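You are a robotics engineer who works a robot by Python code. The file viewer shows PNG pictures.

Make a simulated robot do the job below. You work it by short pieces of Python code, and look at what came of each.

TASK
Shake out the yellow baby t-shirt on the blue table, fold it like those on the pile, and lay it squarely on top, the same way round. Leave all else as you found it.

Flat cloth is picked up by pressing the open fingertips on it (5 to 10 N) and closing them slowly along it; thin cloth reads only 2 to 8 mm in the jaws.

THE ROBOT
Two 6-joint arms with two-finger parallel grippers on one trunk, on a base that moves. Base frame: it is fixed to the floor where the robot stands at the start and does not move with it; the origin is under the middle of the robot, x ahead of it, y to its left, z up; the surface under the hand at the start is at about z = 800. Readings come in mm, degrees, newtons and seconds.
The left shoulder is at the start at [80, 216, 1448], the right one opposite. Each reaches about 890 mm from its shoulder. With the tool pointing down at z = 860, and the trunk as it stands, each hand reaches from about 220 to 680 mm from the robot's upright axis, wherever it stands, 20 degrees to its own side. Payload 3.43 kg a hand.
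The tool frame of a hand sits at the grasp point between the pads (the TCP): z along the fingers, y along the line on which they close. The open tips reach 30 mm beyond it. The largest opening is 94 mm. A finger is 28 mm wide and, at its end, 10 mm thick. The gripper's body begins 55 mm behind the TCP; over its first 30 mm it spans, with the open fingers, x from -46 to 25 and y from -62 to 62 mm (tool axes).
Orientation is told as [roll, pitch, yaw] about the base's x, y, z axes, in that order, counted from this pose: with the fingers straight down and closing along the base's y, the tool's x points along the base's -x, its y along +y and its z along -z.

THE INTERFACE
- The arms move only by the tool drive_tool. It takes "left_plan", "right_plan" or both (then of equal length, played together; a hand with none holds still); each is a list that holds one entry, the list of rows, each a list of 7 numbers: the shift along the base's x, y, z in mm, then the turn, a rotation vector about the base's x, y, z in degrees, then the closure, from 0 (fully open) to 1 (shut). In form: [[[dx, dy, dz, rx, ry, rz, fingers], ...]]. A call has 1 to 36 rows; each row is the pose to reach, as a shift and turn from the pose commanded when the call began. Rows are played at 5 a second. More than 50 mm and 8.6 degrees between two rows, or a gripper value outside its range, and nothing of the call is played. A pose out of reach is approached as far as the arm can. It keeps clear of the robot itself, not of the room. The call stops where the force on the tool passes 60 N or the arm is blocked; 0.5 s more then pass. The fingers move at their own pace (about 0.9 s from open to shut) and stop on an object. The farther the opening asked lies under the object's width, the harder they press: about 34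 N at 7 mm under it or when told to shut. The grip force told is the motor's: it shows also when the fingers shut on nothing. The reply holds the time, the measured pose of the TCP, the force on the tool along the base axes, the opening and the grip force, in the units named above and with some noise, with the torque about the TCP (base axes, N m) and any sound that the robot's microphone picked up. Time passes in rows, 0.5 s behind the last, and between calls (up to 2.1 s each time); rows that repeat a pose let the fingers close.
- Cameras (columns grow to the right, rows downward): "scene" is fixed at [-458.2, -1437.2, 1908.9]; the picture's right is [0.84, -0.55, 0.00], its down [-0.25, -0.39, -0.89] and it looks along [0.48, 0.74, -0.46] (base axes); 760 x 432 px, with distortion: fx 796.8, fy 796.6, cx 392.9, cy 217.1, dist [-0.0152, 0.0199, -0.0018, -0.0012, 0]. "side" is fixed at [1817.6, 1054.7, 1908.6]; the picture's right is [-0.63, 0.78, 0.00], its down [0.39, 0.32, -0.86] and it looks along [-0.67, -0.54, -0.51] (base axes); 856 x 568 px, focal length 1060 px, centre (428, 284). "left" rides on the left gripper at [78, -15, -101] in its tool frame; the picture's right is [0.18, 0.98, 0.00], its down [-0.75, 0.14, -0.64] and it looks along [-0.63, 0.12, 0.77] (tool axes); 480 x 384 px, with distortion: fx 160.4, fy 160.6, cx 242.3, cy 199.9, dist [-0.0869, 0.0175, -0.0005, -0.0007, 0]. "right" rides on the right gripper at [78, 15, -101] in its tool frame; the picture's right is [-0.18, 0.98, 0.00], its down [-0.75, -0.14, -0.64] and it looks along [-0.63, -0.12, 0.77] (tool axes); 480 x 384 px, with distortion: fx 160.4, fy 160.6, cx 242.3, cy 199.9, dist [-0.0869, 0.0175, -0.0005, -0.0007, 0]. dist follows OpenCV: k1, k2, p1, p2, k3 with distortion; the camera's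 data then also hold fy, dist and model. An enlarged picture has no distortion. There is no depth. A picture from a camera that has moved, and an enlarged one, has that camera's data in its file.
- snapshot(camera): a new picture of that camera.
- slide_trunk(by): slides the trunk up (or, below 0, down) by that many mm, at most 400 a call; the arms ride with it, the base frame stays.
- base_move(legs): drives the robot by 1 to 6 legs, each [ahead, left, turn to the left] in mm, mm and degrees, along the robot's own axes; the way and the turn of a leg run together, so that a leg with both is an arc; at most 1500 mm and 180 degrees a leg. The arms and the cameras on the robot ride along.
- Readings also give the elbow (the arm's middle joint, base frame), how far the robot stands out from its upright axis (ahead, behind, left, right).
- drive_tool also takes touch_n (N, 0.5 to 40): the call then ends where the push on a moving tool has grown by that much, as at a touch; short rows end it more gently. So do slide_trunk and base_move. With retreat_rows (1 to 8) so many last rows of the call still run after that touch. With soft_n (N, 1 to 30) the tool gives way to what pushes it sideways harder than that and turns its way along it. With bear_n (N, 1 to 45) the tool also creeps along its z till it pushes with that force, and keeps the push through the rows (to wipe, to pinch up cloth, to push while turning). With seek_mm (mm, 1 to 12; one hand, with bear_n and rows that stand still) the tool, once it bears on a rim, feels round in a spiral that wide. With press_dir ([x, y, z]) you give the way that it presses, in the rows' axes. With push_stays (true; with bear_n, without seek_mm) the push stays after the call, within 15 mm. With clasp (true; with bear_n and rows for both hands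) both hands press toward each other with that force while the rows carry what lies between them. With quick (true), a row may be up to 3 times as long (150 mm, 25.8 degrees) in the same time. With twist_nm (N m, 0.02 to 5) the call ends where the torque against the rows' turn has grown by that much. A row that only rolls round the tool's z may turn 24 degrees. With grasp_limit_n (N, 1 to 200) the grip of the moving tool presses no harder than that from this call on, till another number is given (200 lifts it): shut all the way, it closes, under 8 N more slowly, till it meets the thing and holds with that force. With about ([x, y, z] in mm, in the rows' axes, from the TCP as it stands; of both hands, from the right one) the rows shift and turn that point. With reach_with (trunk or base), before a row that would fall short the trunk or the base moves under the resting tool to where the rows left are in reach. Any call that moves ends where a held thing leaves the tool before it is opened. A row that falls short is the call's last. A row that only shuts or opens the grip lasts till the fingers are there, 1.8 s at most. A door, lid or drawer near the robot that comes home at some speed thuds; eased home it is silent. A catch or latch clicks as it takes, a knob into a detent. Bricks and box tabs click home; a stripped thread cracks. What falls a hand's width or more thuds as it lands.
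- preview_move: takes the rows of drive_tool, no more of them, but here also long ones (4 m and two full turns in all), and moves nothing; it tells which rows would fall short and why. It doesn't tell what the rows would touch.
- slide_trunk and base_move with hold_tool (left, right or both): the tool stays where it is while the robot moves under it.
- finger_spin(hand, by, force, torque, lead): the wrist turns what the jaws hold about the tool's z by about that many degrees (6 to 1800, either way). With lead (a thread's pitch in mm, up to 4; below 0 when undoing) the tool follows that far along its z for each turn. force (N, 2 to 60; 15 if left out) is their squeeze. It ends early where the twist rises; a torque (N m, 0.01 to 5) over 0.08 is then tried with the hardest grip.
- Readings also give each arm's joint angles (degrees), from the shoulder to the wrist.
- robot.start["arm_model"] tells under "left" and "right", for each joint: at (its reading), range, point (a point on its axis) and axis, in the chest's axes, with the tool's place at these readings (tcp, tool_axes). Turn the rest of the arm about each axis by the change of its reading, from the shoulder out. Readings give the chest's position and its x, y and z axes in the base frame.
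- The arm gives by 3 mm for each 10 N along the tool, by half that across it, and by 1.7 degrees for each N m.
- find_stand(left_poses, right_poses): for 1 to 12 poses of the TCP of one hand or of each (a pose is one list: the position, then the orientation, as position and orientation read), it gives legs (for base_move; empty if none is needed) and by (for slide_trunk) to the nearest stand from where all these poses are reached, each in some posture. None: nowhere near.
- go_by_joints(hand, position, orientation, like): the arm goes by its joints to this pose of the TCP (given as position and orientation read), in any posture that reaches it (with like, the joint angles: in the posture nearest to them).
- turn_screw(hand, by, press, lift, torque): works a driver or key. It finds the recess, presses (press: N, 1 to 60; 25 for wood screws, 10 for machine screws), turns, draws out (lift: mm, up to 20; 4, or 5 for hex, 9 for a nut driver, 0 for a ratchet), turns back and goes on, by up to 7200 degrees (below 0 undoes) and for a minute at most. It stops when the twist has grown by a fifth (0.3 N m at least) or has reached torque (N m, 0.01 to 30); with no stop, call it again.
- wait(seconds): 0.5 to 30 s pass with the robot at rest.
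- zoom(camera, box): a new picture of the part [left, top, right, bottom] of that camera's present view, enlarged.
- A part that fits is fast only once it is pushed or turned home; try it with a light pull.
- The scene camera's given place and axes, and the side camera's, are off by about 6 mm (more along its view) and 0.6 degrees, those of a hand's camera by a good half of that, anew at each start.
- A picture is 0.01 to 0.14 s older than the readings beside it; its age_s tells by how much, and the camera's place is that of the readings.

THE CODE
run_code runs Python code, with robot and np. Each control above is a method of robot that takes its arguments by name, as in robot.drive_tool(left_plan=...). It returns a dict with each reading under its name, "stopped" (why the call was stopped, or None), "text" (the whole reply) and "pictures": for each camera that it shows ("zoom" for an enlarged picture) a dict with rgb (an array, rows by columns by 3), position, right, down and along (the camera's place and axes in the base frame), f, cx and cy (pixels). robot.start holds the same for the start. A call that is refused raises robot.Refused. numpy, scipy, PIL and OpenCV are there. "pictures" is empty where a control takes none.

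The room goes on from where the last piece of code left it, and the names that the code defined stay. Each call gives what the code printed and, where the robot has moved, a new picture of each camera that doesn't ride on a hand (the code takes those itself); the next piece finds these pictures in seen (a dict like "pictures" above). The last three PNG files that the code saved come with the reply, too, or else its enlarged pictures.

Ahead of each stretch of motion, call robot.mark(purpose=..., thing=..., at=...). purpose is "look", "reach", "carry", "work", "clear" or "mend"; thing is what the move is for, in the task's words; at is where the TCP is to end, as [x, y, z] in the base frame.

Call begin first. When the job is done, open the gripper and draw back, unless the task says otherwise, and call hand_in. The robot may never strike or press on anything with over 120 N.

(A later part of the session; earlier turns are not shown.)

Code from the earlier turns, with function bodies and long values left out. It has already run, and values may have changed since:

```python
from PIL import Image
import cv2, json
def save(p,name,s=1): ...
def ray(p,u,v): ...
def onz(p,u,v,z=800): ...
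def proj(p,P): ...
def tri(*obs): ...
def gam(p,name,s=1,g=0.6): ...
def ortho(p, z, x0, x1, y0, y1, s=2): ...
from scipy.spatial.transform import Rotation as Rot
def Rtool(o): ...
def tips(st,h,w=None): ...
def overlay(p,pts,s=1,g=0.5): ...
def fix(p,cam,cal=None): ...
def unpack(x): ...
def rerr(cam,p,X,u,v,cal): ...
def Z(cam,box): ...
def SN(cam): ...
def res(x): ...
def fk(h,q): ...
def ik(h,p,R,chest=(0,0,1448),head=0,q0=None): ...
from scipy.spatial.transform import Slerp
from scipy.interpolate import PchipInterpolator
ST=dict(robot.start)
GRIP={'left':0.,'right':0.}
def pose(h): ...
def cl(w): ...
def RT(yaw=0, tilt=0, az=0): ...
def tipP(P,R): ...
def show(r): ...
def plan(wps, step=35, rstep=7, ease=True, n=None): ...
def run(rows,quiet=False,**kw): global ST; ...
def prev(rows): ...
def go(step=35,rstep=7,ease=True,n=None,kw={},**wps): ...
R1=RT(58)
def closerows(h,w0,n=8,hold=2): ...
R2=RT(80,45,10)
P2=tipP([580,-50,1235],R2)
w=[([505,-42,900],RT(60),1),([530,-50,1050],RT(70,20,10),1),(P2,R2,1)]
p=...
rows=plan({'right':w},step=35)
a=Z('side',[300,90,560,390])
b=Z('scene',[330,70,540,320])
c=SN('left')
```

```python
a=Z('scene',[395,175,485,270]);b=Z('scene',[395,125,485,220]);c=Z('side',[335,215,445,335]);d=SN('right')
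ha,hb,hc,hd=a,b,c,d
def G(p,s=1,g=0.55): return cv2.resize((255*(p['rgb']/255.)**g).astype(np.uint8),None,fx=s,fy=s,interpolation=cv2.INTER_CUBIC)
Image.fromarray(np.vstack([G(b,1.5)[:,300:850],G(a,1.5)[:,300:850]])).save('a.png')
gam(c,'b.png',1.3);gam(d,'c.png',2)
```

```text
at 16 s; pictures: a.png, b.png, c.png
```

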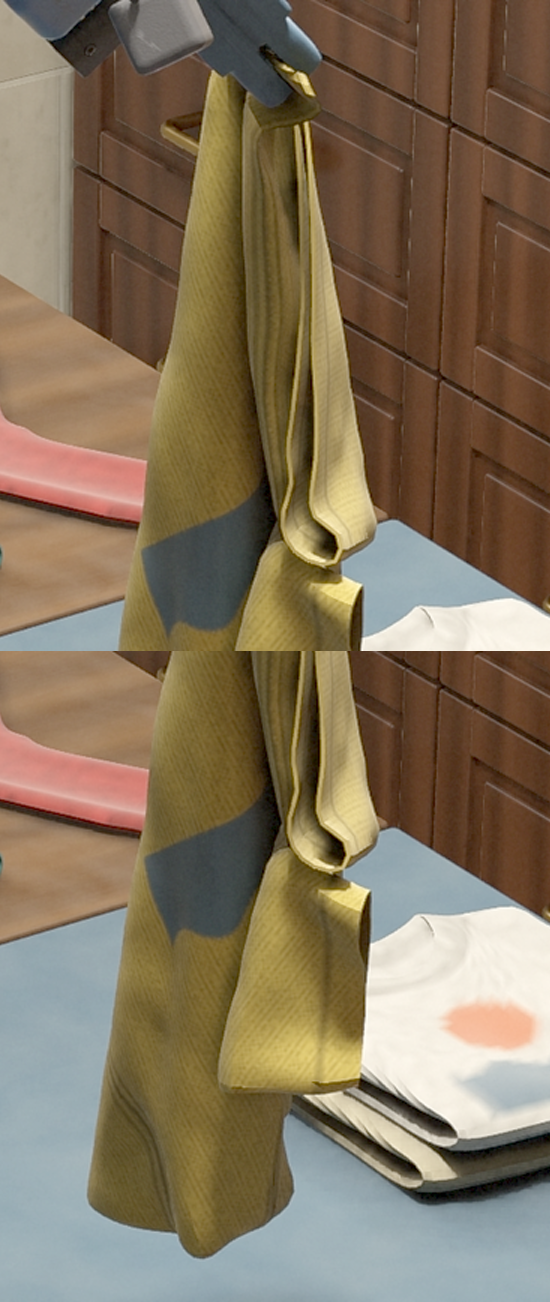

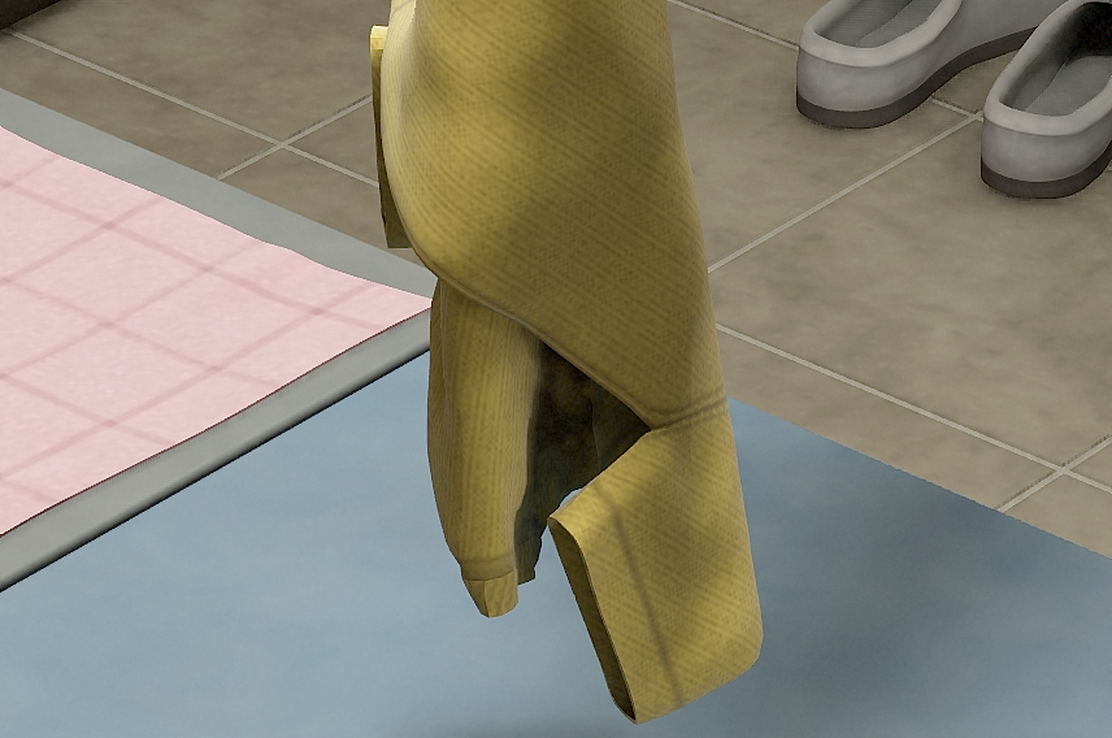

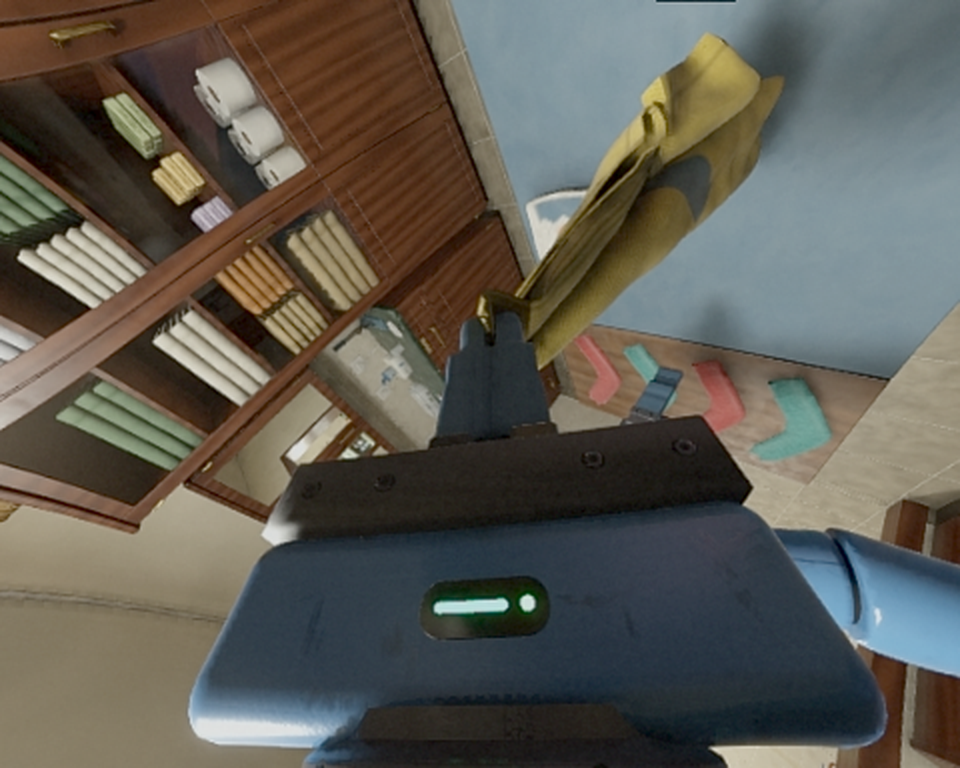

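```python
e=Z('right',[270,5,400,109]);f=Z('scene',[425,170,475,215]);g=Z('side',[345,210,405,270])
gam(e,'a.png',2);gam(f,'b.png',1.3);gam(g,'c.png',1.1)
print(e['position'])
```

```text
[ 474.214628   -138.67493592 1300.89492246]
at 19 s; pictures: a.png, b.png, c.png
```

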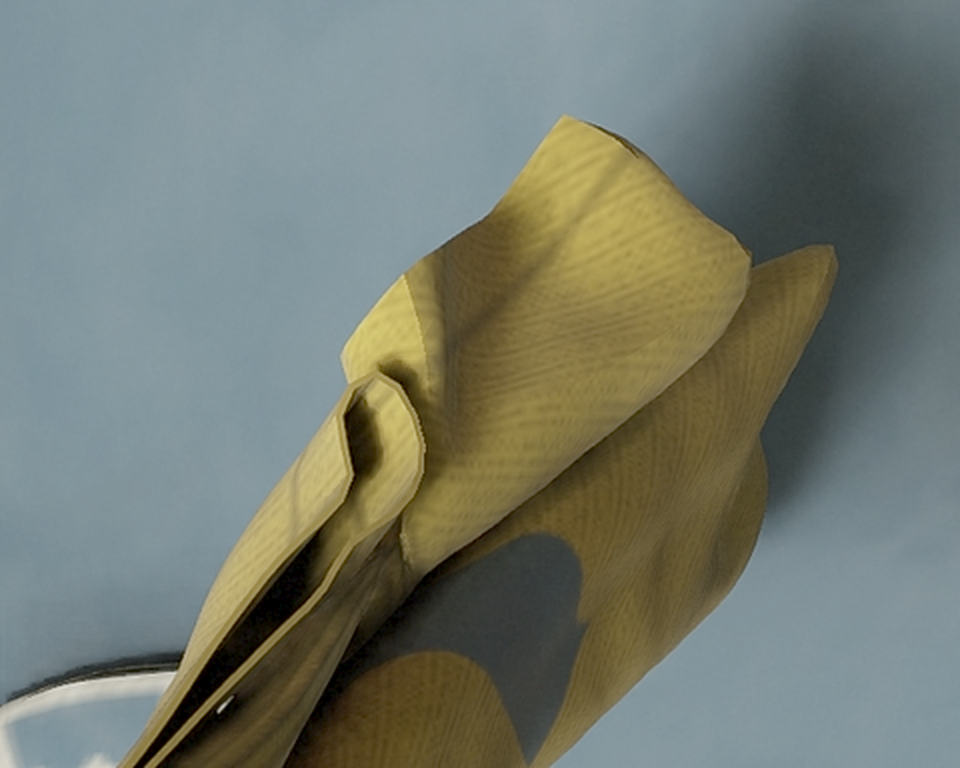

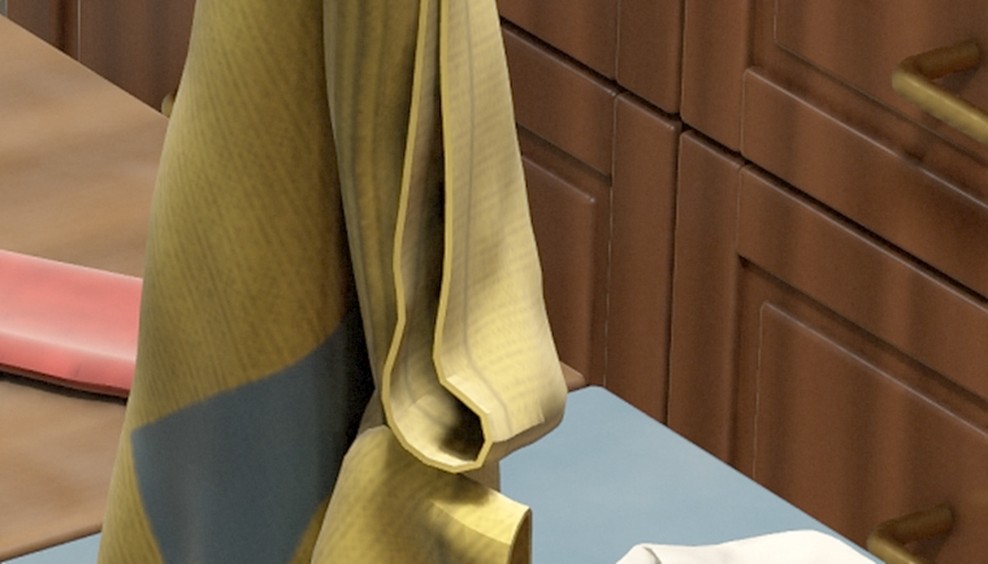

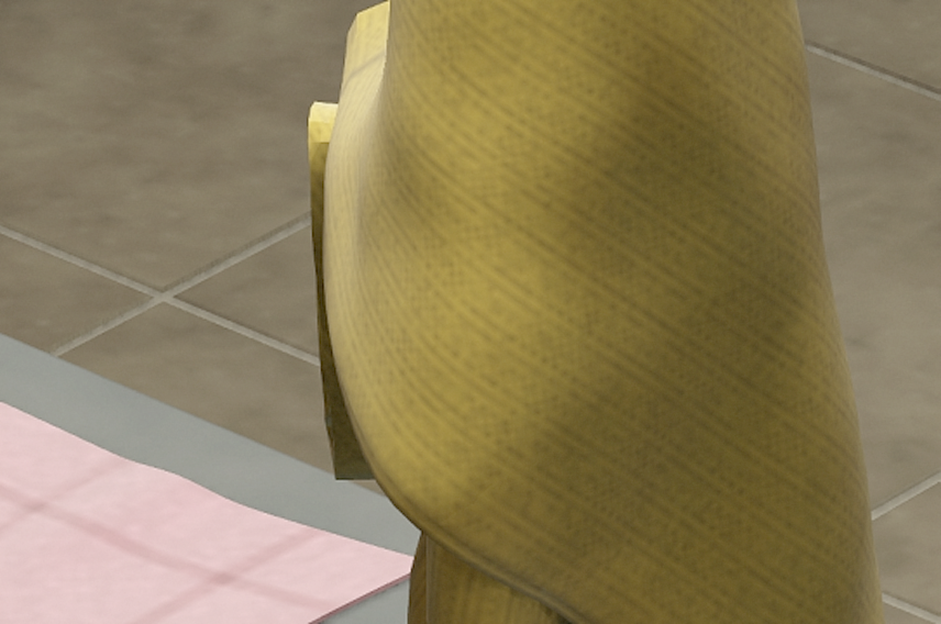

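```python
print('loop bottom',tri((e,378/2,374/2),(f,468/1.3,468/1.3)))
print('loop back kink',tri((e,342/2,415/2),(f,485/1.3,420/1.3)))
print('loop back kink2',tri((e,352/2,478/2),(f,438/1.3,370/1.3)))
print('front',tri((e,422/2,470/2),(f,385/1.3,405/1.3)))
print('front2',tri((e,350/2,548/2),(f,397/1.3,270/1.3)))
print('slv1 underarm tip',tri((e,403/2,275/2),(f,528/1.3,508/1.3)),tri((f,528/1.3,508/1.3),(g,315/1.1,103/1.1)))
print('slv1 top tip',tri((e,565/2,117/2),(ha,660/1.5,(1085-651)/1.5)), tri((ha,660/1.5,(1085-651)/1.5),(g,337/1.1,478/1.1)))
print('slv1 shoulder',tri((e,750/2,255/2),(ha,520/1.5,(1088-651)/1.5)))
print('lowest',tri((e,830/2,247/2),(ha,497/1.5,(1257-651)/1.5)))
print('side bend',tri((f,562/1.3,410/1.3),(g,330/1.1,380/1.1)), tri((f,562/1.3,410/1.3),(e,195/2,630/2)))
print('side hem',tri((f,485/1.3,420/1.3),(g,357/1.1,15/1.1)))
```

```text
loop bottom (array([ 578.9,  -88.1, 1058.1]), [1.3, 1.3])
loop back kink (array([ 582.9,  -86.2, 1066.1]), [0.2, 0.2])
loop back kink2 (array([ 577.2,  -78.8, 1075.2]), [0.4, 0.4])
front (array([ 567.8,  -75.3, 1068.9]), [0.6, 0.6])
front2 (array([ 568.7,  -75.1, 1096.8]), [0.3, 0.3])
slv1 underarm tip (array([ 579.7, -100.8, 1053.7]), [2.2, 2.2]) (array([ 585.6,  -95.4, 1050.6]), [0.7, 0.7])
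slv1 top tip (array([ 581.4, -102.9,  978.6]), [3.0, 3.0]) (array([585.5, -97. , 976.1]), [3.4, 3.4])
slv1 shoulder (array([547.1, -70.2, 973.4]), [0.7, 0.7])
lowest (array([550.8, -50.7, 893.1]), [2.4, 2.4])
side bend (array([ 635.9,  -44.1, 1035.9]), [1.5, 1.5]) (array([ 632.9,  -46.9, 1038.6]), [0.9, 0.9])
side hem (array([ 580.6,  -88.7, 1067.7]), [0.1, 0.1])
at 19 s; pictures: none, as the robot has not moved
```

```python
print('armpit',tri((e,405/2,525/2),(f,382/1.3,428/1.3)),tri((e,410/2,560/2),(f,350/1.3,455/1.3)))
# strip edge along epipolar lines
def epi(pa,u,v,pb,zs):
    return [(z,onz(pa,u,v,z).round().tolist(),(proj(pb,onz(pa,u,v,z))[0]*2).round().tolist()) for z in zs]
print(epi(f,362/1.3,250/1.3,e,[1070,1080,1090,1100,1110]))
def RH(az,dip,camup=True):
    z=np.array([np.cos(np.radians(az))*np.cos(np.radians(dip)),np.sin(np.radians(az))*np.cos(np.radians(dip)),-np.sin(np.radians(dip))])
    x=np.array([0,0,1.])-z*z[2];x/=np.linalg.norm(x)
    if not camup:x=-x
    return np.stack([x,np.cross(z,x),z],1)
for az in(0,-20,-40,-60):
  for dip in (10,30):
    for cu,q0 in((True,[0,0,0,100,0,-30,170]),(True,[0,0,0,100,0,-30,-170]),(True,[0,0,0,100,150,30,0]),(True,[0,0,0,100,-150,30,0]),(False,None)):
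        R=RH(az,dip,cu);s=ik('left',tipP([620,20,1060],R),R,q0=q0)
        if s[1]<1: print(az,dip,cu,s)
```

```text
armpit (array([ 575.6,  -64.1, 1057.2]), [0.6, 0.6]) (array([ 577.6,  -53.9, 1046.9]), [2.1, 2.1])
[(1070, [603.0, -19.0, 1070.0], [267.0, 801.0]), (1080, [590.0, -36.0, 1080.0], [293.0, 745.0]), (1090, [577.0, -53.0, 1090.0], [325.0, 675.0]), (1100, [565.0, -70.0, 1100.0], [366.0, 587.0]), (1110, [552.0, -87.0, 1110.0], [419.0, 471.0])]
0 10 True (array([ -32.,    2.,    0.,   98.,  -60.,  -37., -120.]), 0.0, array([ 119.,  191., 1087.]))
0 10 True (array([-32.,   2.,   0.,  98., 120.,  37.,  60.]), 0.0, array([ 119.,  191., 1087.]))
0 10 False (array([-32.,   2.,   0.,  98., -60., -37.,  60.]), 0.0, array([ 119.,  191., 1087.]))
0 30 True (array([ -30.,    7.,    0.,  105.,  -30.,  -59., -147.]), 0.0, array([ 150.,  175., 1093.]))
0 30 True (array([-30.,   7.,   0., 105., 150.,  59.,  33.]), 0.0, array([ 150.,  175., 1093.]))
0 30 False (array([-30.,   7.,   0., 105., -30., -59.,  33.]), 0.0, array([ 150.,  175., 1093.]))
-20 10 False (array([-20.,  -2.,   0., 101.,   0., -20.,  -0.]), 0.0, array([ 103.,  207., 1085.]))
-20 30 False (array([-20.,   4.,   0., 108.,   0., -53.,  -0.]), 0.0, array([ 140.,  194., 1090.]))
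-40 10 True (array([ -7.,   2.,   0.,  98.,  60., -38., 119.]), 0.0, array([ 126.,  210., 1087.]))
-40 10 True (array([  -7.,    2.,    0.,   98., -120.,   38.,  -61.]), 0.0, array([ 126.,  210., 1087.]))
-40 10 False (array([ -7.,   2.,   0.,  98.,  60., -38., -61.]), 0.0, array([ 126.,  210., 1087.]))
-40 30 True (array([-10.,   7.,   0., 105.,  31., -60., 147.]), 0.0, array([ 160.,  202., 1093.]))
-40 30 True (array([ -10.,    7.,    0.,  105., -149.,   60.,  -33.]), 0.0, array([ 160.,  202., 1093.]))
-40 30 False (array([-10.,   7.,   0., 105.,  31., -60., -33.]), 0.0, array([ 160.,  202., 1093.]))
-60 10 True (array([  1.,  11.,   0.,  86.,  75., -63., 103.]), 0.0, array([ 185.,  217., 1099.]))
-60 10 True (array([  1.,  11.,   0.,  86.,  75., -63., 103.]), 0.0, array([ 185.,  217., 1099.]))
-60 10 True (array([   1.,   11.,    0.,   86., -105.,   63.,  -77.]), 0.0, array([ 185.,  217., 1099.]))
-60 10 False (array([  1.,  11.,   0.,  86.,  75., -63., -77.]), 0.0, array([ 185.,  217., 1099.]))
-60 30 True (array([ -3.,  15.,   0.,  95.,  49., -74., 124.]), 0.0, array([ 207.,  210., 1107.]))
-60 30 True (array([  -3.,   15.,    0.,   95., -131.,   74.,  -56.]), 0.0, array([ 207.,  210., 1107.]))
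-60 30 False (array([ -3.,  15.,   0.,  95.,  49., -74., -56.]), 0.0, array([ 207.,  210., 1107.]))
at 19 s; pictures: none, as the robot has not moved
```

```python
for x in (760,800,840,880,920,960):
    for y in (45,190):
        t=robot.find_stand(left_poses=[[x,y,835,0,0,0]])['text'].replace('\n',' ');print('L',x,y,t)
for x in (760,800,840,880):
    for y in (45,190):
        t=robot.find_stand(right_poses=[[x,y,835,0,0,0]])['text'].replace('\n',' ');print('R',x,y,t)
for z in (150,250,350):
    print(z,[onz(p,u/2,v/2,z).round().tolist() for u,v in((900,0),(830,85),(758,172),(745,103))])
gam({'rgb':p['rgb'][0:130,330:480]},'a.png',6)
gam(Z('side',[200,400,480,568]),'b.png',1.2,0.4)
gam(Z('scene',[60,220,460,432]),'c.png',1.4,0.5)
```

```text
L 760 45 legs: [[75.0, -75.0, 0.0], [0.0, 0.0, -30.0]] by: -200.0
L 760 190 legs: [[75.0, 0.0, 0.0], [0.0, 0.0, -30.0]] by: -200.0
L 800 45 legs: [[150.0, 75.0, 0.0], [0.0, 0.0, -30.0]] by: -200.0
L 800 190 legs: [[150.0, 75.0, 0.0], [0.0, 0.0, -30.0]] by: -100.0
L 840 45 legs: [[150.0, 75.0, 0.0], [0.0, 0.0, -60.0]] by: -100.0
L 840 190 legs: [[150.0, 75.0, 0.0], [0.0, 0.0, -30.0]] by: -200.0
L 880 45 legs: [[150.0, 75.0, 0.0], [0.0, 0.0, -60.0]] by: -200.0
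L 880 190 legs: [[150.0, 75.0, 0.0], [0.0, 0.0, -60.0]] by: -200.0
L 920 45 legs: [[150.0, 75.0, 0.0], [0.0, 0.0, -60.0]] by: -200.0
L 920 190 legs: [[150.0, 75.0, 0.0], [0.0, 0.0, -60.0]] by: -200.0
L 960 45 legs: [[150.0, 75.0, 0.0], [0.0, 0.0, -60.0]] by: -200.0
L 960 190 legs: [[150.0, 75.0, 0.0], [0.0, 0.0, -60.0]] by: -200.0
R 760 45 legs: [[150.0, 75.0, 0.0], [0.0, 0.0, 15.0]] by: -200.0
R 760 190 legs: [[150.0, 75.0, 0.0], [0.0, 0.0, 30.0]] by: -200.0
R 800 45 legs: [[75.0, 0.0, 0.0], [0.0, 0.0, 60.0]] by: -200.0
R 800 190 legs: [[150.0, 75.0, 0.0], [0.0, 0.0, 60.0]] by: -100.0
R 840 45 legs: [[150.0, 75.0, 0.0], [0.0, 0.0, 30.0]] by: -200.0
R 840 190 legs: [[150.0, 75.0, 0.0], [0.0, 0.0, 60.0]] by: -100.0
R 880 45 legs: [[150.0, 75.0, 0.0], [0.0, 0.0, 60.0]] by: -200.0
R 880 190 legs: [[150.0, 75.0, 0.0], [0.0, 0.0, 60.0]] by: -200.0
Traceback (most recent call last):
  File "code17", line 9, in <module>
    print(z,[onz(p,u/2,v/2,z).round().tolist() for u,v in((900,0),(830,85),(758,172),(745,103))])
             ~~~^^^^^^^^^^^^^
  File "code2", line 16, in onz
    o,d=ray(p,u,v); return o+d*(z-o[2])/d[2]
        ~~~^^^^^^^
  File "code2", line 8, in ray
    fx=p['f']; fy=p.get('fy',fx)
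       ~^^^^^
IndexError: only integers, slices (`:`), ellipsis (`...`), numpy.newaxis (`None`) and integer or boolean arrays are valid indices
at 20 s; pictures: scene, side
```

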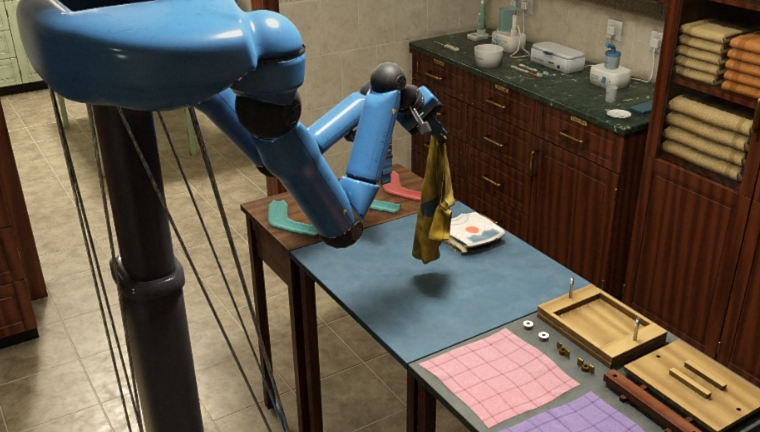

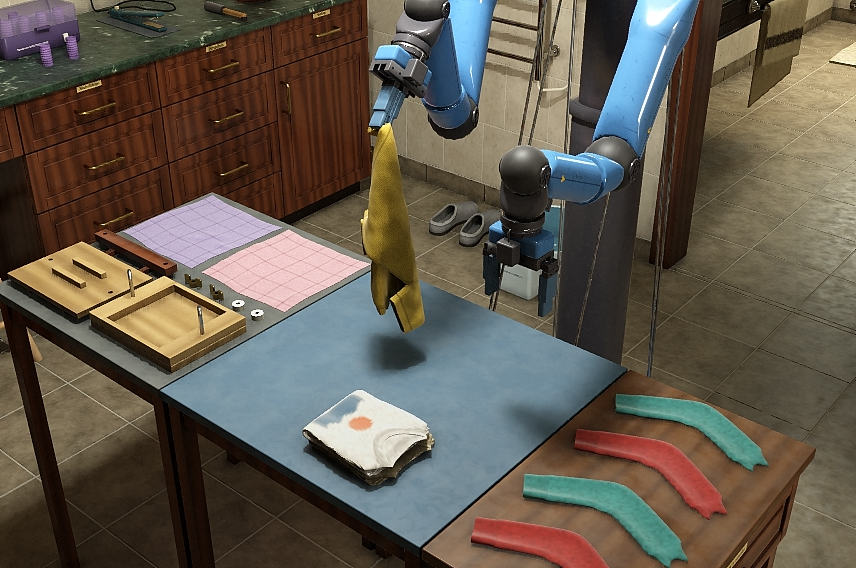

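```python
W=[([565,70,1195],RT(80,40,15)),([555,75,1130],RT(78,32,15)),([540,-35,1060],RT(70,20,10)),([525,-130,1000],RT(55,10,10))]
w=[(tipP(P,R),R,1) for P,R in W]
for P,R,_ in w: print(ik('right',P,R))
rows=plan({'right':w},step=25,rstep=5);prev(rows)
robot.mark(purpose='work',thing='yellow baby t-shirt, draw out the hem',at=w[-1][0].round().tolist())
r=run(rows)
a=Z('side',[340,210,540,390]);b=Z('scene',[350,180,500,320]);c=SN('right')
gam(a,'a.png',1.3,.7);gam(b,'b.png',1.5,.7);gam(c,'c.png',2,.7)
```

```text
(array([ -36.,   27.,    0.,  116.,  -14., -105.,  -52.]), 0.0, array([ 241.,  -99., 1143.]))
(array([ -36.,   25.,    0.,  109.,  -11., -104.,  -48.]), 0.0, array([ 230., -107., 1135.]))
(array([ -24.,   17.,    0.,  111.,   -5., -109.,  -49.]), 0.0, array([ 211., -158., 1113.]))
(array([ -11.,   13.,    0.,  107.,   -0., -110.,  -44.]), 0.0, array([ 197., -193., 1104.]))
{'right': 19} every row is in reach
stopped: None t 23.8
left [ 583.5  247.9 1039.1] [0.0, 0.1, 0.0] tip [ 583.4  247.9 1009.6] F [-1.1, -1.4, 0.3] w 94.0 g 0.1 q [4.0, 28.0, 0.0, 87.0, 0.0, -115.0, -4.0]
right [ 520.3 -131.4 1029.3] [-7.4, -6.9, 55.7] tip [ 525.4 -130.6 1000.3] F [-0.3, 0.0, -0.2] w 3.1 g 34.2 q [-11.0, 13.0, 0.0, 107.0, -0.0, -110.0, -44.0]
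chest [0.4, 0.1, 1447.9] [-0.0, -0.3, -0.2] []
at 24 s; pictures: scene, side, a.png, b.png, c.png
```

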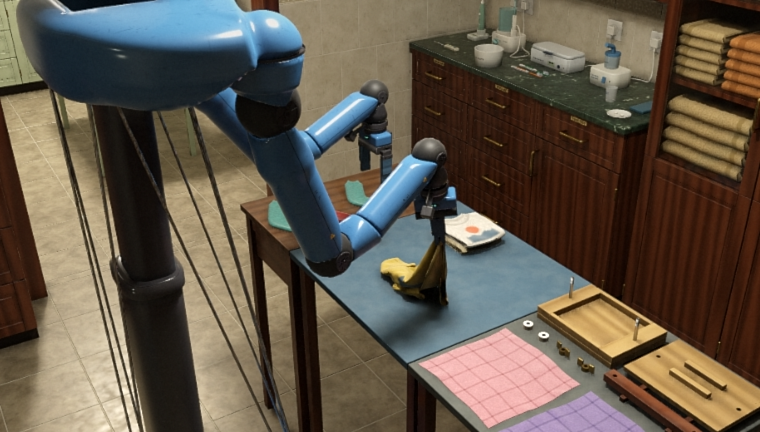

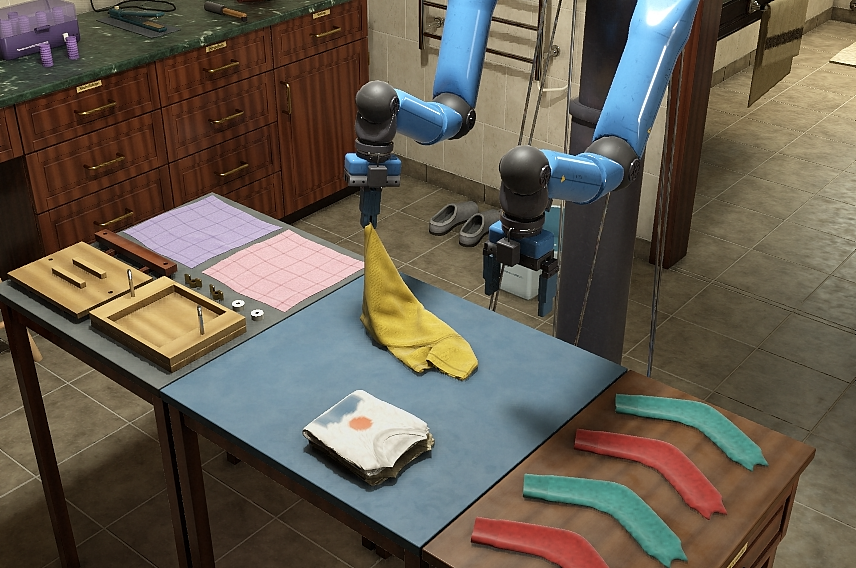

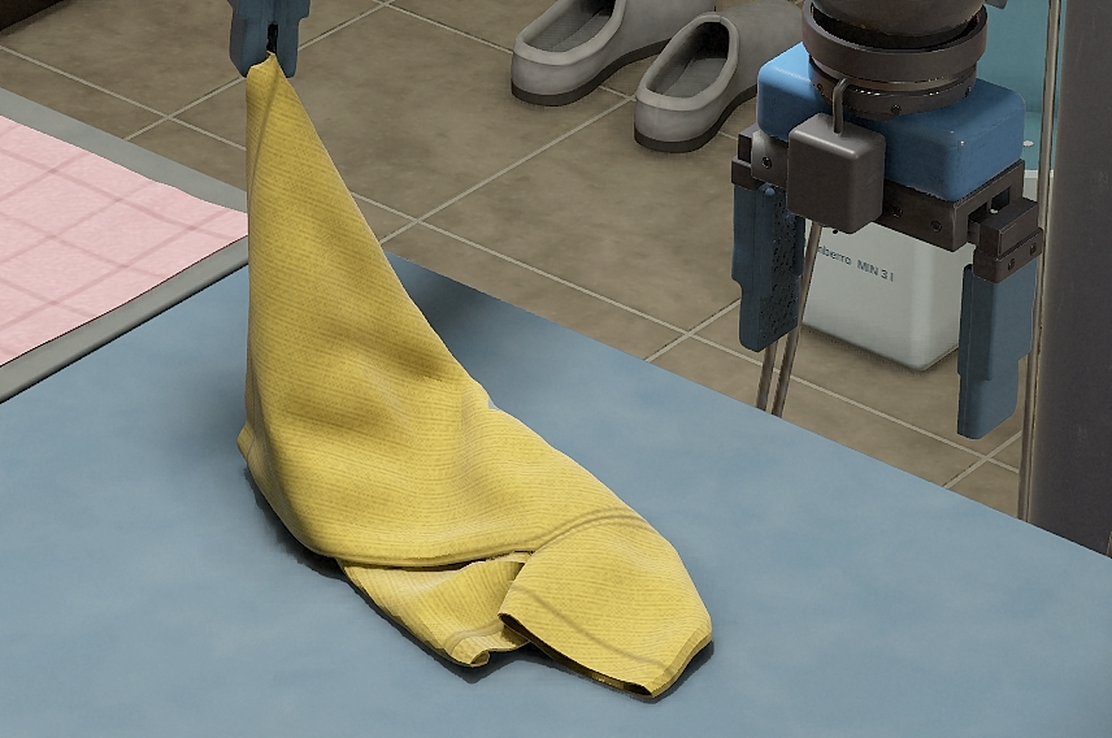

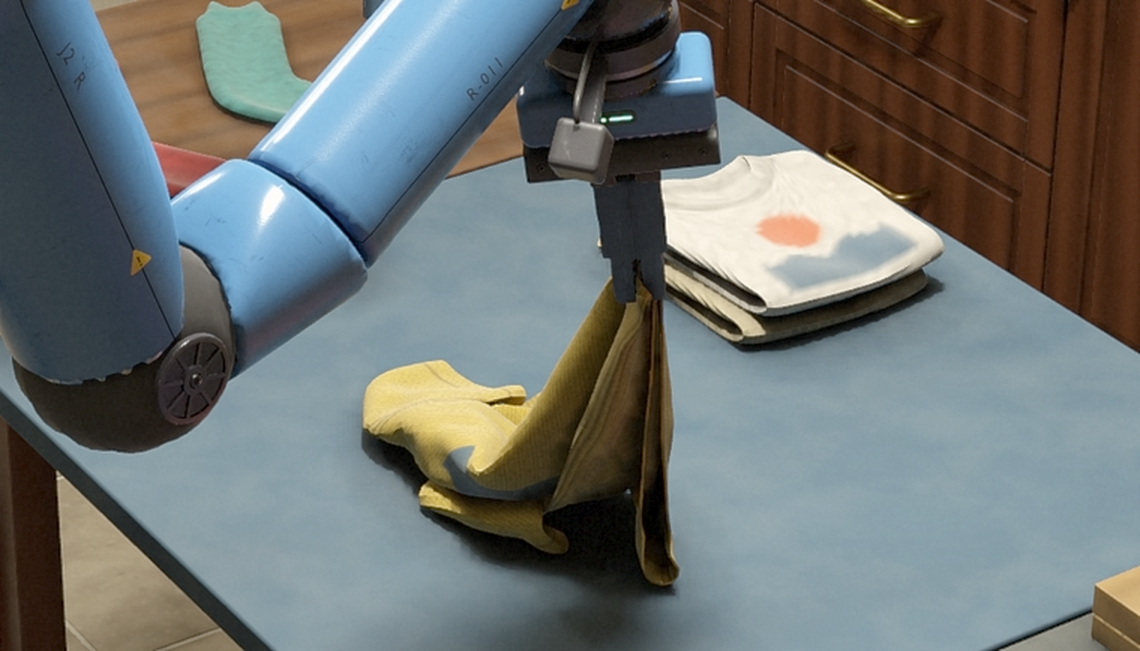

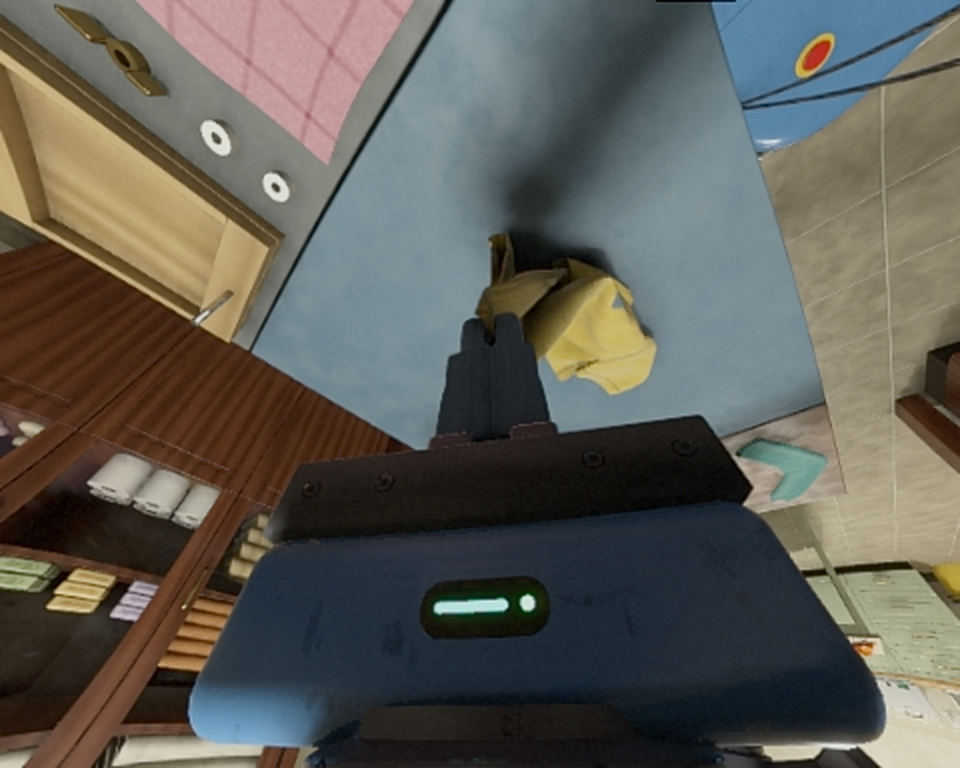

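```python
W=[([508,-134,968],RT(42,10,25)),([455,-145,918],RT(20,12,45)),([400,-152,885],RT(0,15,60))]
w=[(tipP(P,R),R,1) for P,R in W]
rows=plan({'right':w},step=20,rstep=6);prev(rows)
robot.mark(purpose='work',thing='yellow baby t-shirt, lay the free hem corner flat',at=w[-1][0].round().tolist())
r=run(rows)
a=Z('side',[340,240,520,390]);b=Z('scene',[350,220,490,330]);c=Z('right',[160,60,400,252])
gam(a,'a.png',1.3,.7);gam(b,'b.png',1.5,.7)
Image.fromarray(np.hstack([ortho(a,805,360,660,-230,130,2),ortho(b,805,360,660,-230,130,2)])).save('c.png')
```

```text
{'right': 11} every row is in reach
stopped: None t 26.7
left [ 583.2  247.9 1039.2] [0.0, 0.1, 0.0] tip [ 583.1  247.9 1009.7] F [-1.2, -1.5, 0.5] w 94.0 g 0.1 q [4.0, 28.0, 0.0, 87.0, 0.0, -115.0, -4.0]
right [ 396.  -158.3  913.6] [13.2, -7.8, -1.0] tip [ 400.  -151.6  885.1] F [0.6, 0.8, 1.3] w 3.1 g 33.0 q [-2.0, -11.0, 0.0, 112.0, 13.0, -93.0, 4.0]
chest [0.0, 0.1, 1447.9] [-0.0, -0.3, -0.2] []
at 27 s; pictures: scene, side, a.png, b.png, c.png
```

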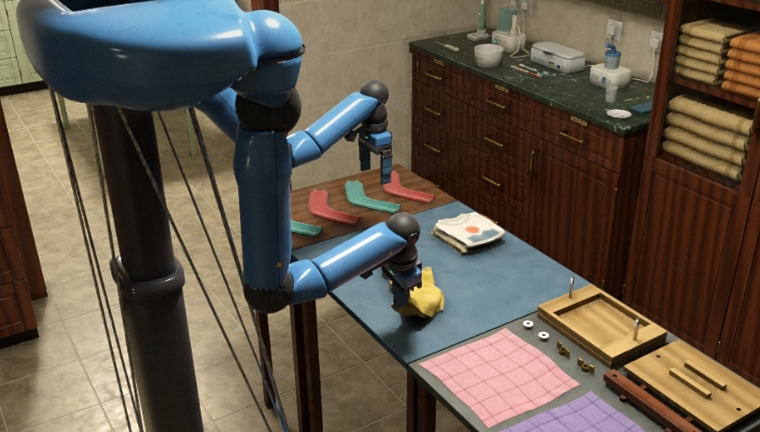

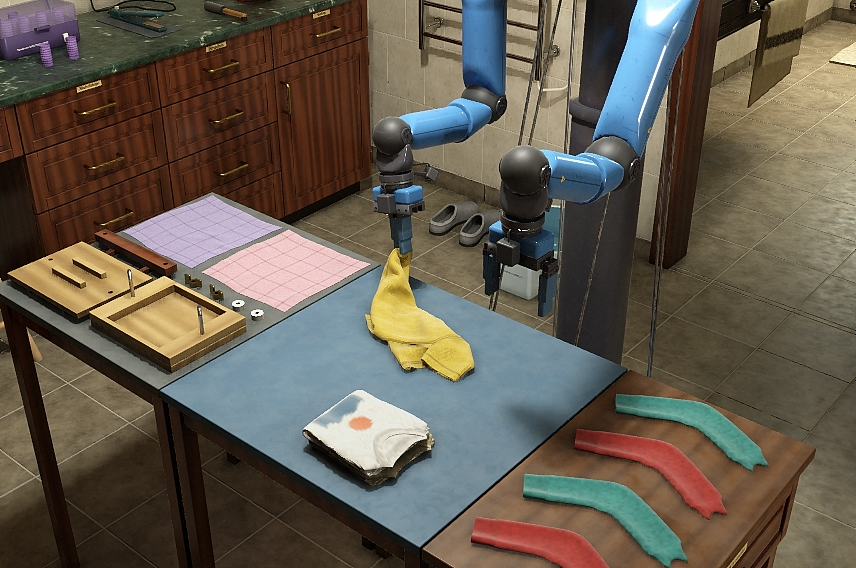

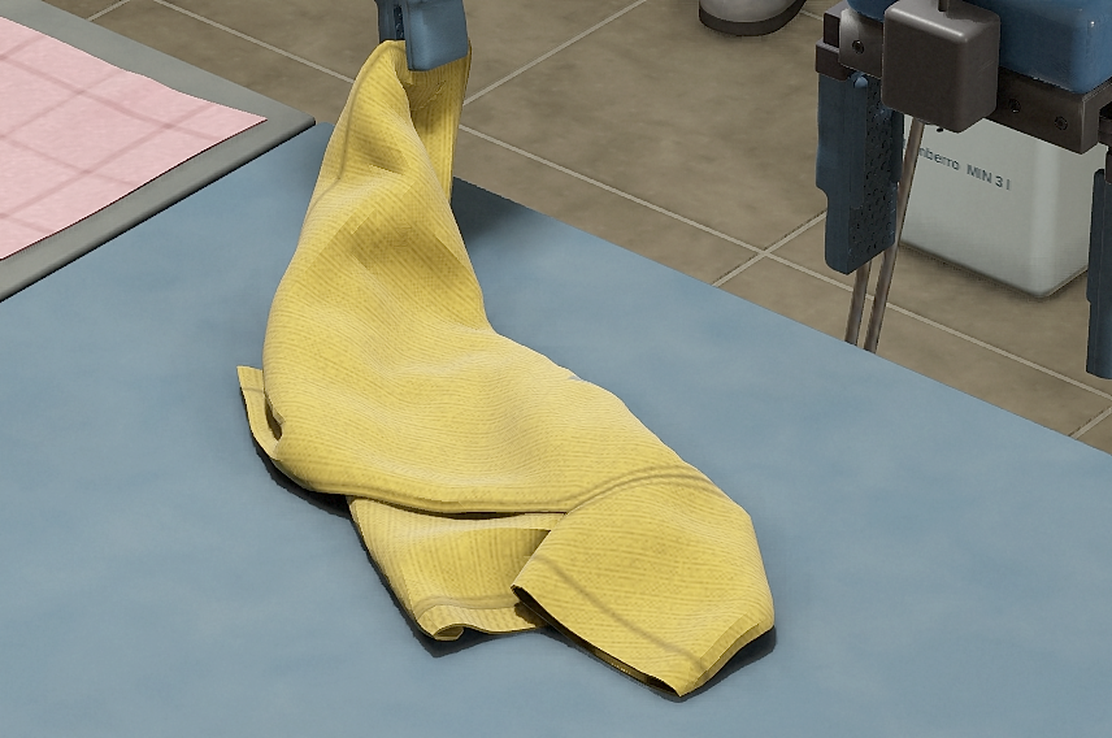

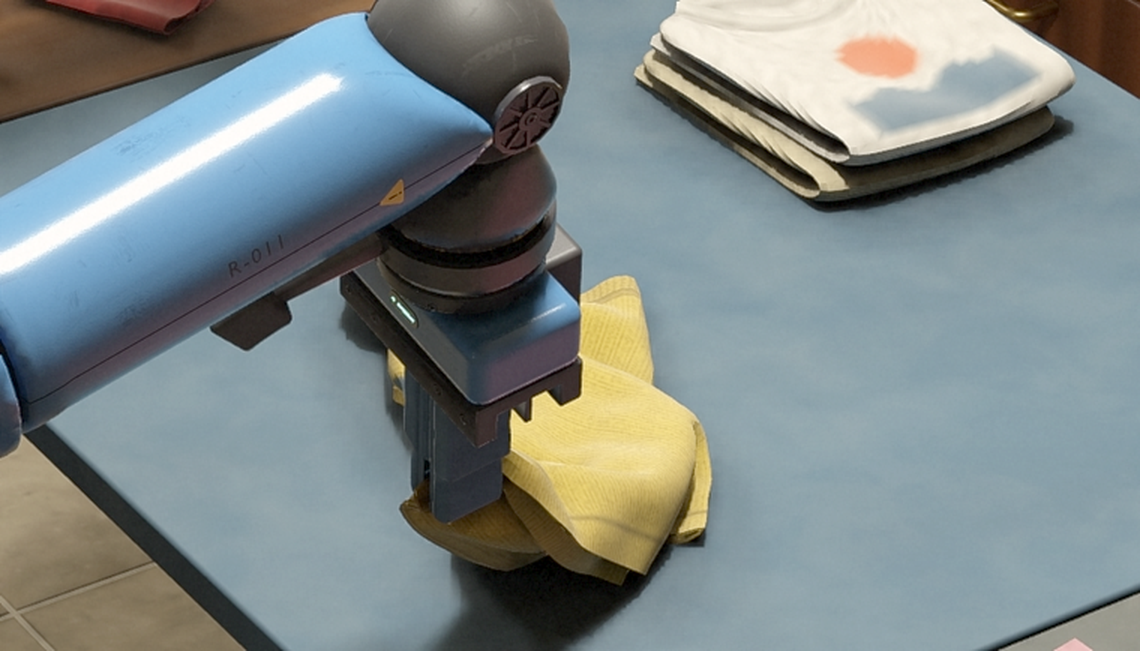

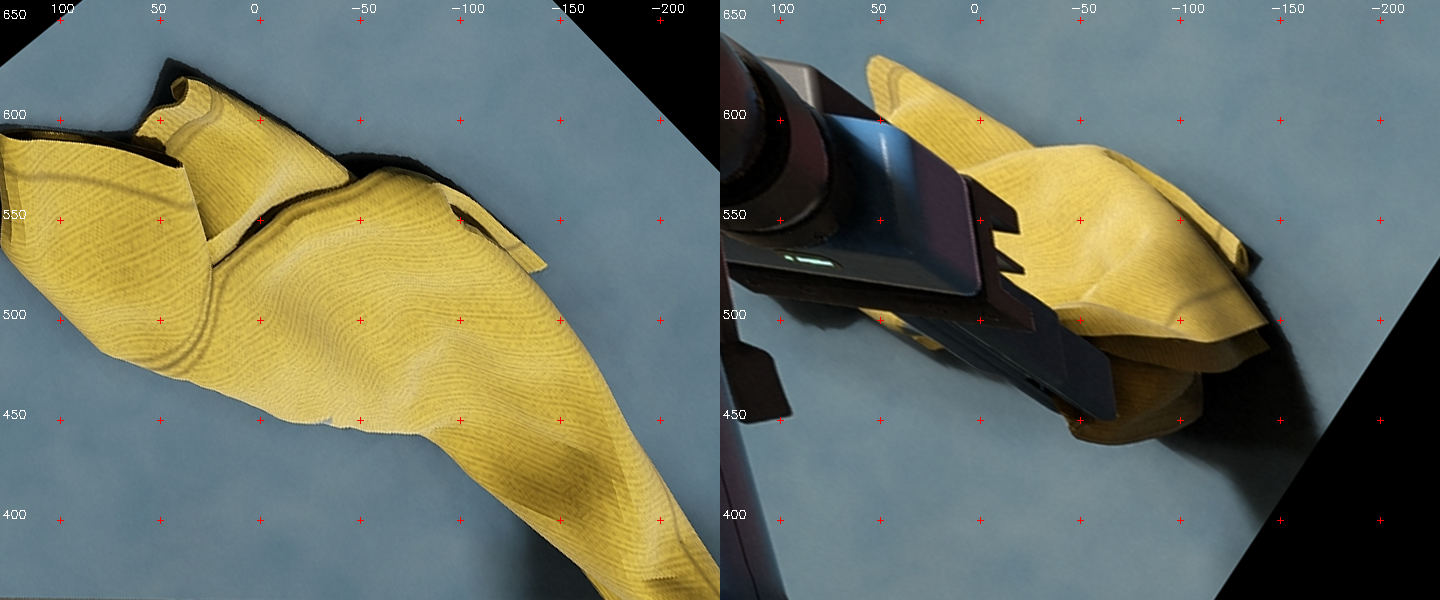

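```python
a=Z('side',[352,295,412,350]);b=Z('scene',[405,288,460,325]);c=Z('right',[140,130,300,258])
gam(a,'a.png',1.2,.6);gam(b,'b.png',1.4,.6);gam(c,'c.png',2,.6)
```

```text
at 27 s; pictures: a.png, b.png, c.png
```

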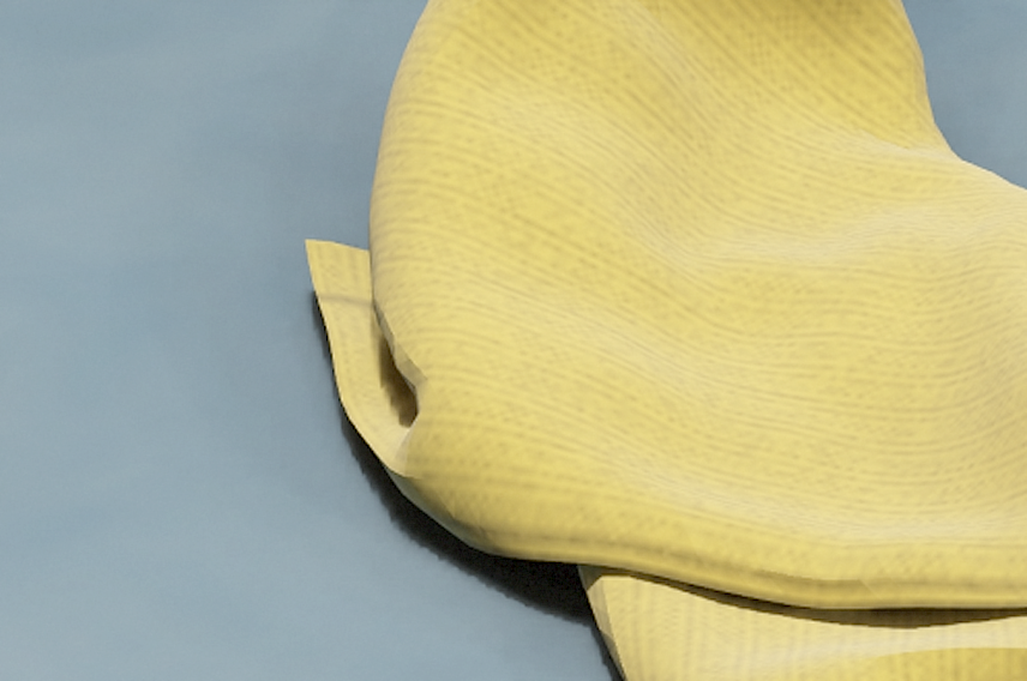

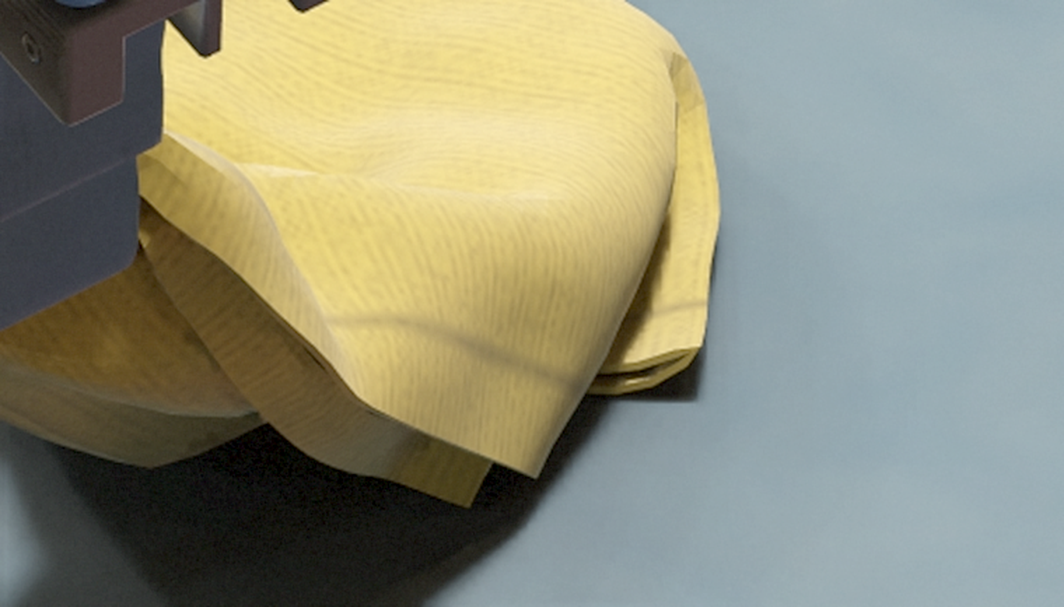

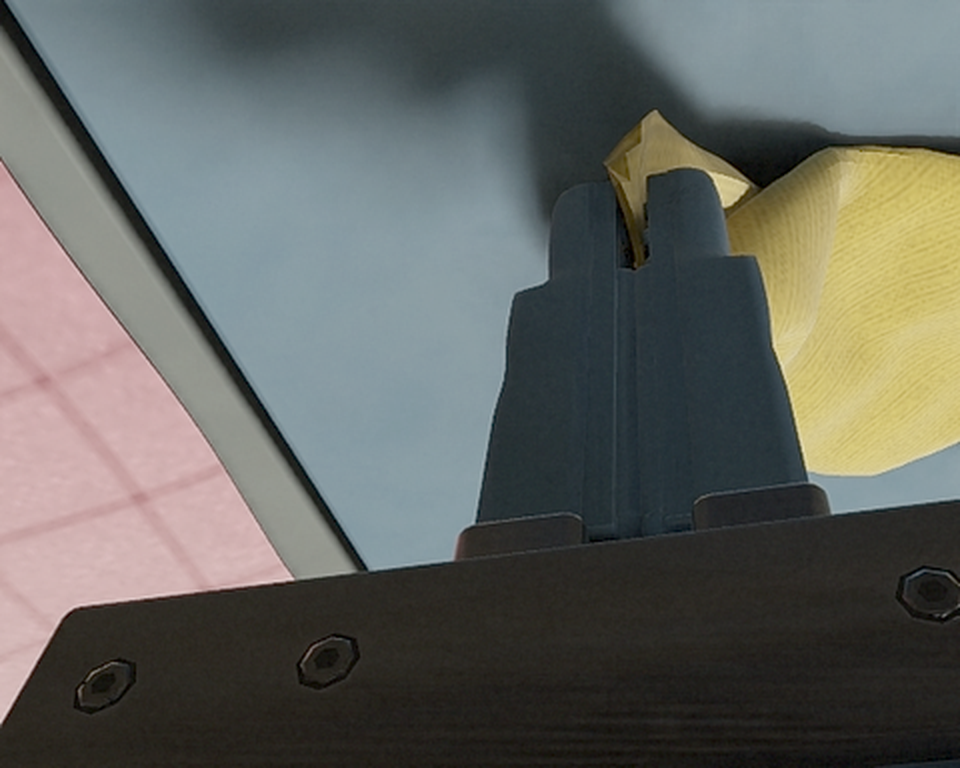

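```python
print('corner2',tri((a,306/1.2,240/1.2),(b,700/1.4,350/1.4)),'seam',tri((a,343/1.2,408/1.2),(b,718/1.4,210/1.4)))
robot.mark(purpose='reach',thing='yellow baby t-shirt, second hem corner',at=[530,-122,875])
ST=robot.slide_trunk(by=-60,hold_tool='right');show(ST)
Rr=RT(5,15,70)
wl=[([570,60,975],RT(-18),cl(60)),([535,-95,915],RT(-33),cl(42)),([528,-122,880],RT(-35),cl(40))]
wr=[(tipP([385,-152,890],Rr),Rr,1),(tipP([368,-152,892],Rr),Rr,1),(tipP([366,-152,892],Rr),Rr,1)]
rows=plan({'left':wl,'right':wr});prev(rows)
r=run(rows)
a=Z('side',[340,260,440,360]);b=Z('scene',[390,275,465,330]);c=Z('left',[150,70,350,230])
gam(a,'a.png',1.2,.6);gam(b,'b.png',1.4,.6)
Image.fromarray(np.hstack([G(c,1.7)[:650],ortho(c,806,450,580,-190,-60,5)[:650]])).save('c.png')
```

```text
corner2 (array([ 534.2, -137.2,  810.7]), [0.1, 0.1]) seam (array([ 562.5, -104. ,  807.1]), [0.1, 0.1])
stopped: None t 28.5
left [583.2 247.7 979.4] [0.0, 0.0, 0.0] tip [583.2 247.7 949.9] F [-1.6, -0.7, 1.3] w 94.0 g 0.1 q [4.0, 28.0, 0.0, 87.0, 0.0, -115.0, -4.0]
right [ 396.2 -158.3  914.4] [13.2, -7.8, -0.9] tip [ 400.2 -151.6  885.9] F [0.0, 0.0, 1.1] w 3.1 g 33.3 q [-2.0, -9.0, 0.0, 121.0, 13.0, -104.0, 6.0]
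chest [0.1, -0.0, 1388.8] [-0.0, -0.3, -0.2] []
{'left': 13, 'right': 13} every row is in reach
stopped: None t 31.6
left [ 528.  -122.1  879.6] [0.0, 0.2, -34.7] tip [ 527.9 -122.   850.1] F [-0.5, 0.0, 0.6] w 40.0 g 0.0 q [-37.0, 36.0, 0.0, 55.0, 0.0, -91.0, 2.0]
right [ 363.7 -159.2  920. ] [13.6, -6.0, 3.7] tip [ 366.2 -152.1  891.5] F [1.2, 0.3, 2.0] w 3.1 g 34.2 q [-2.0, -12.0, 0.0, 126.0, 14.0, -107.0, 2.0]
chest [0.5, -0.1, 1388.8] [-0.0, -0.3, -0.2] []
at 32 s; pictures: scene, side, a.png, b.png, c.png
```

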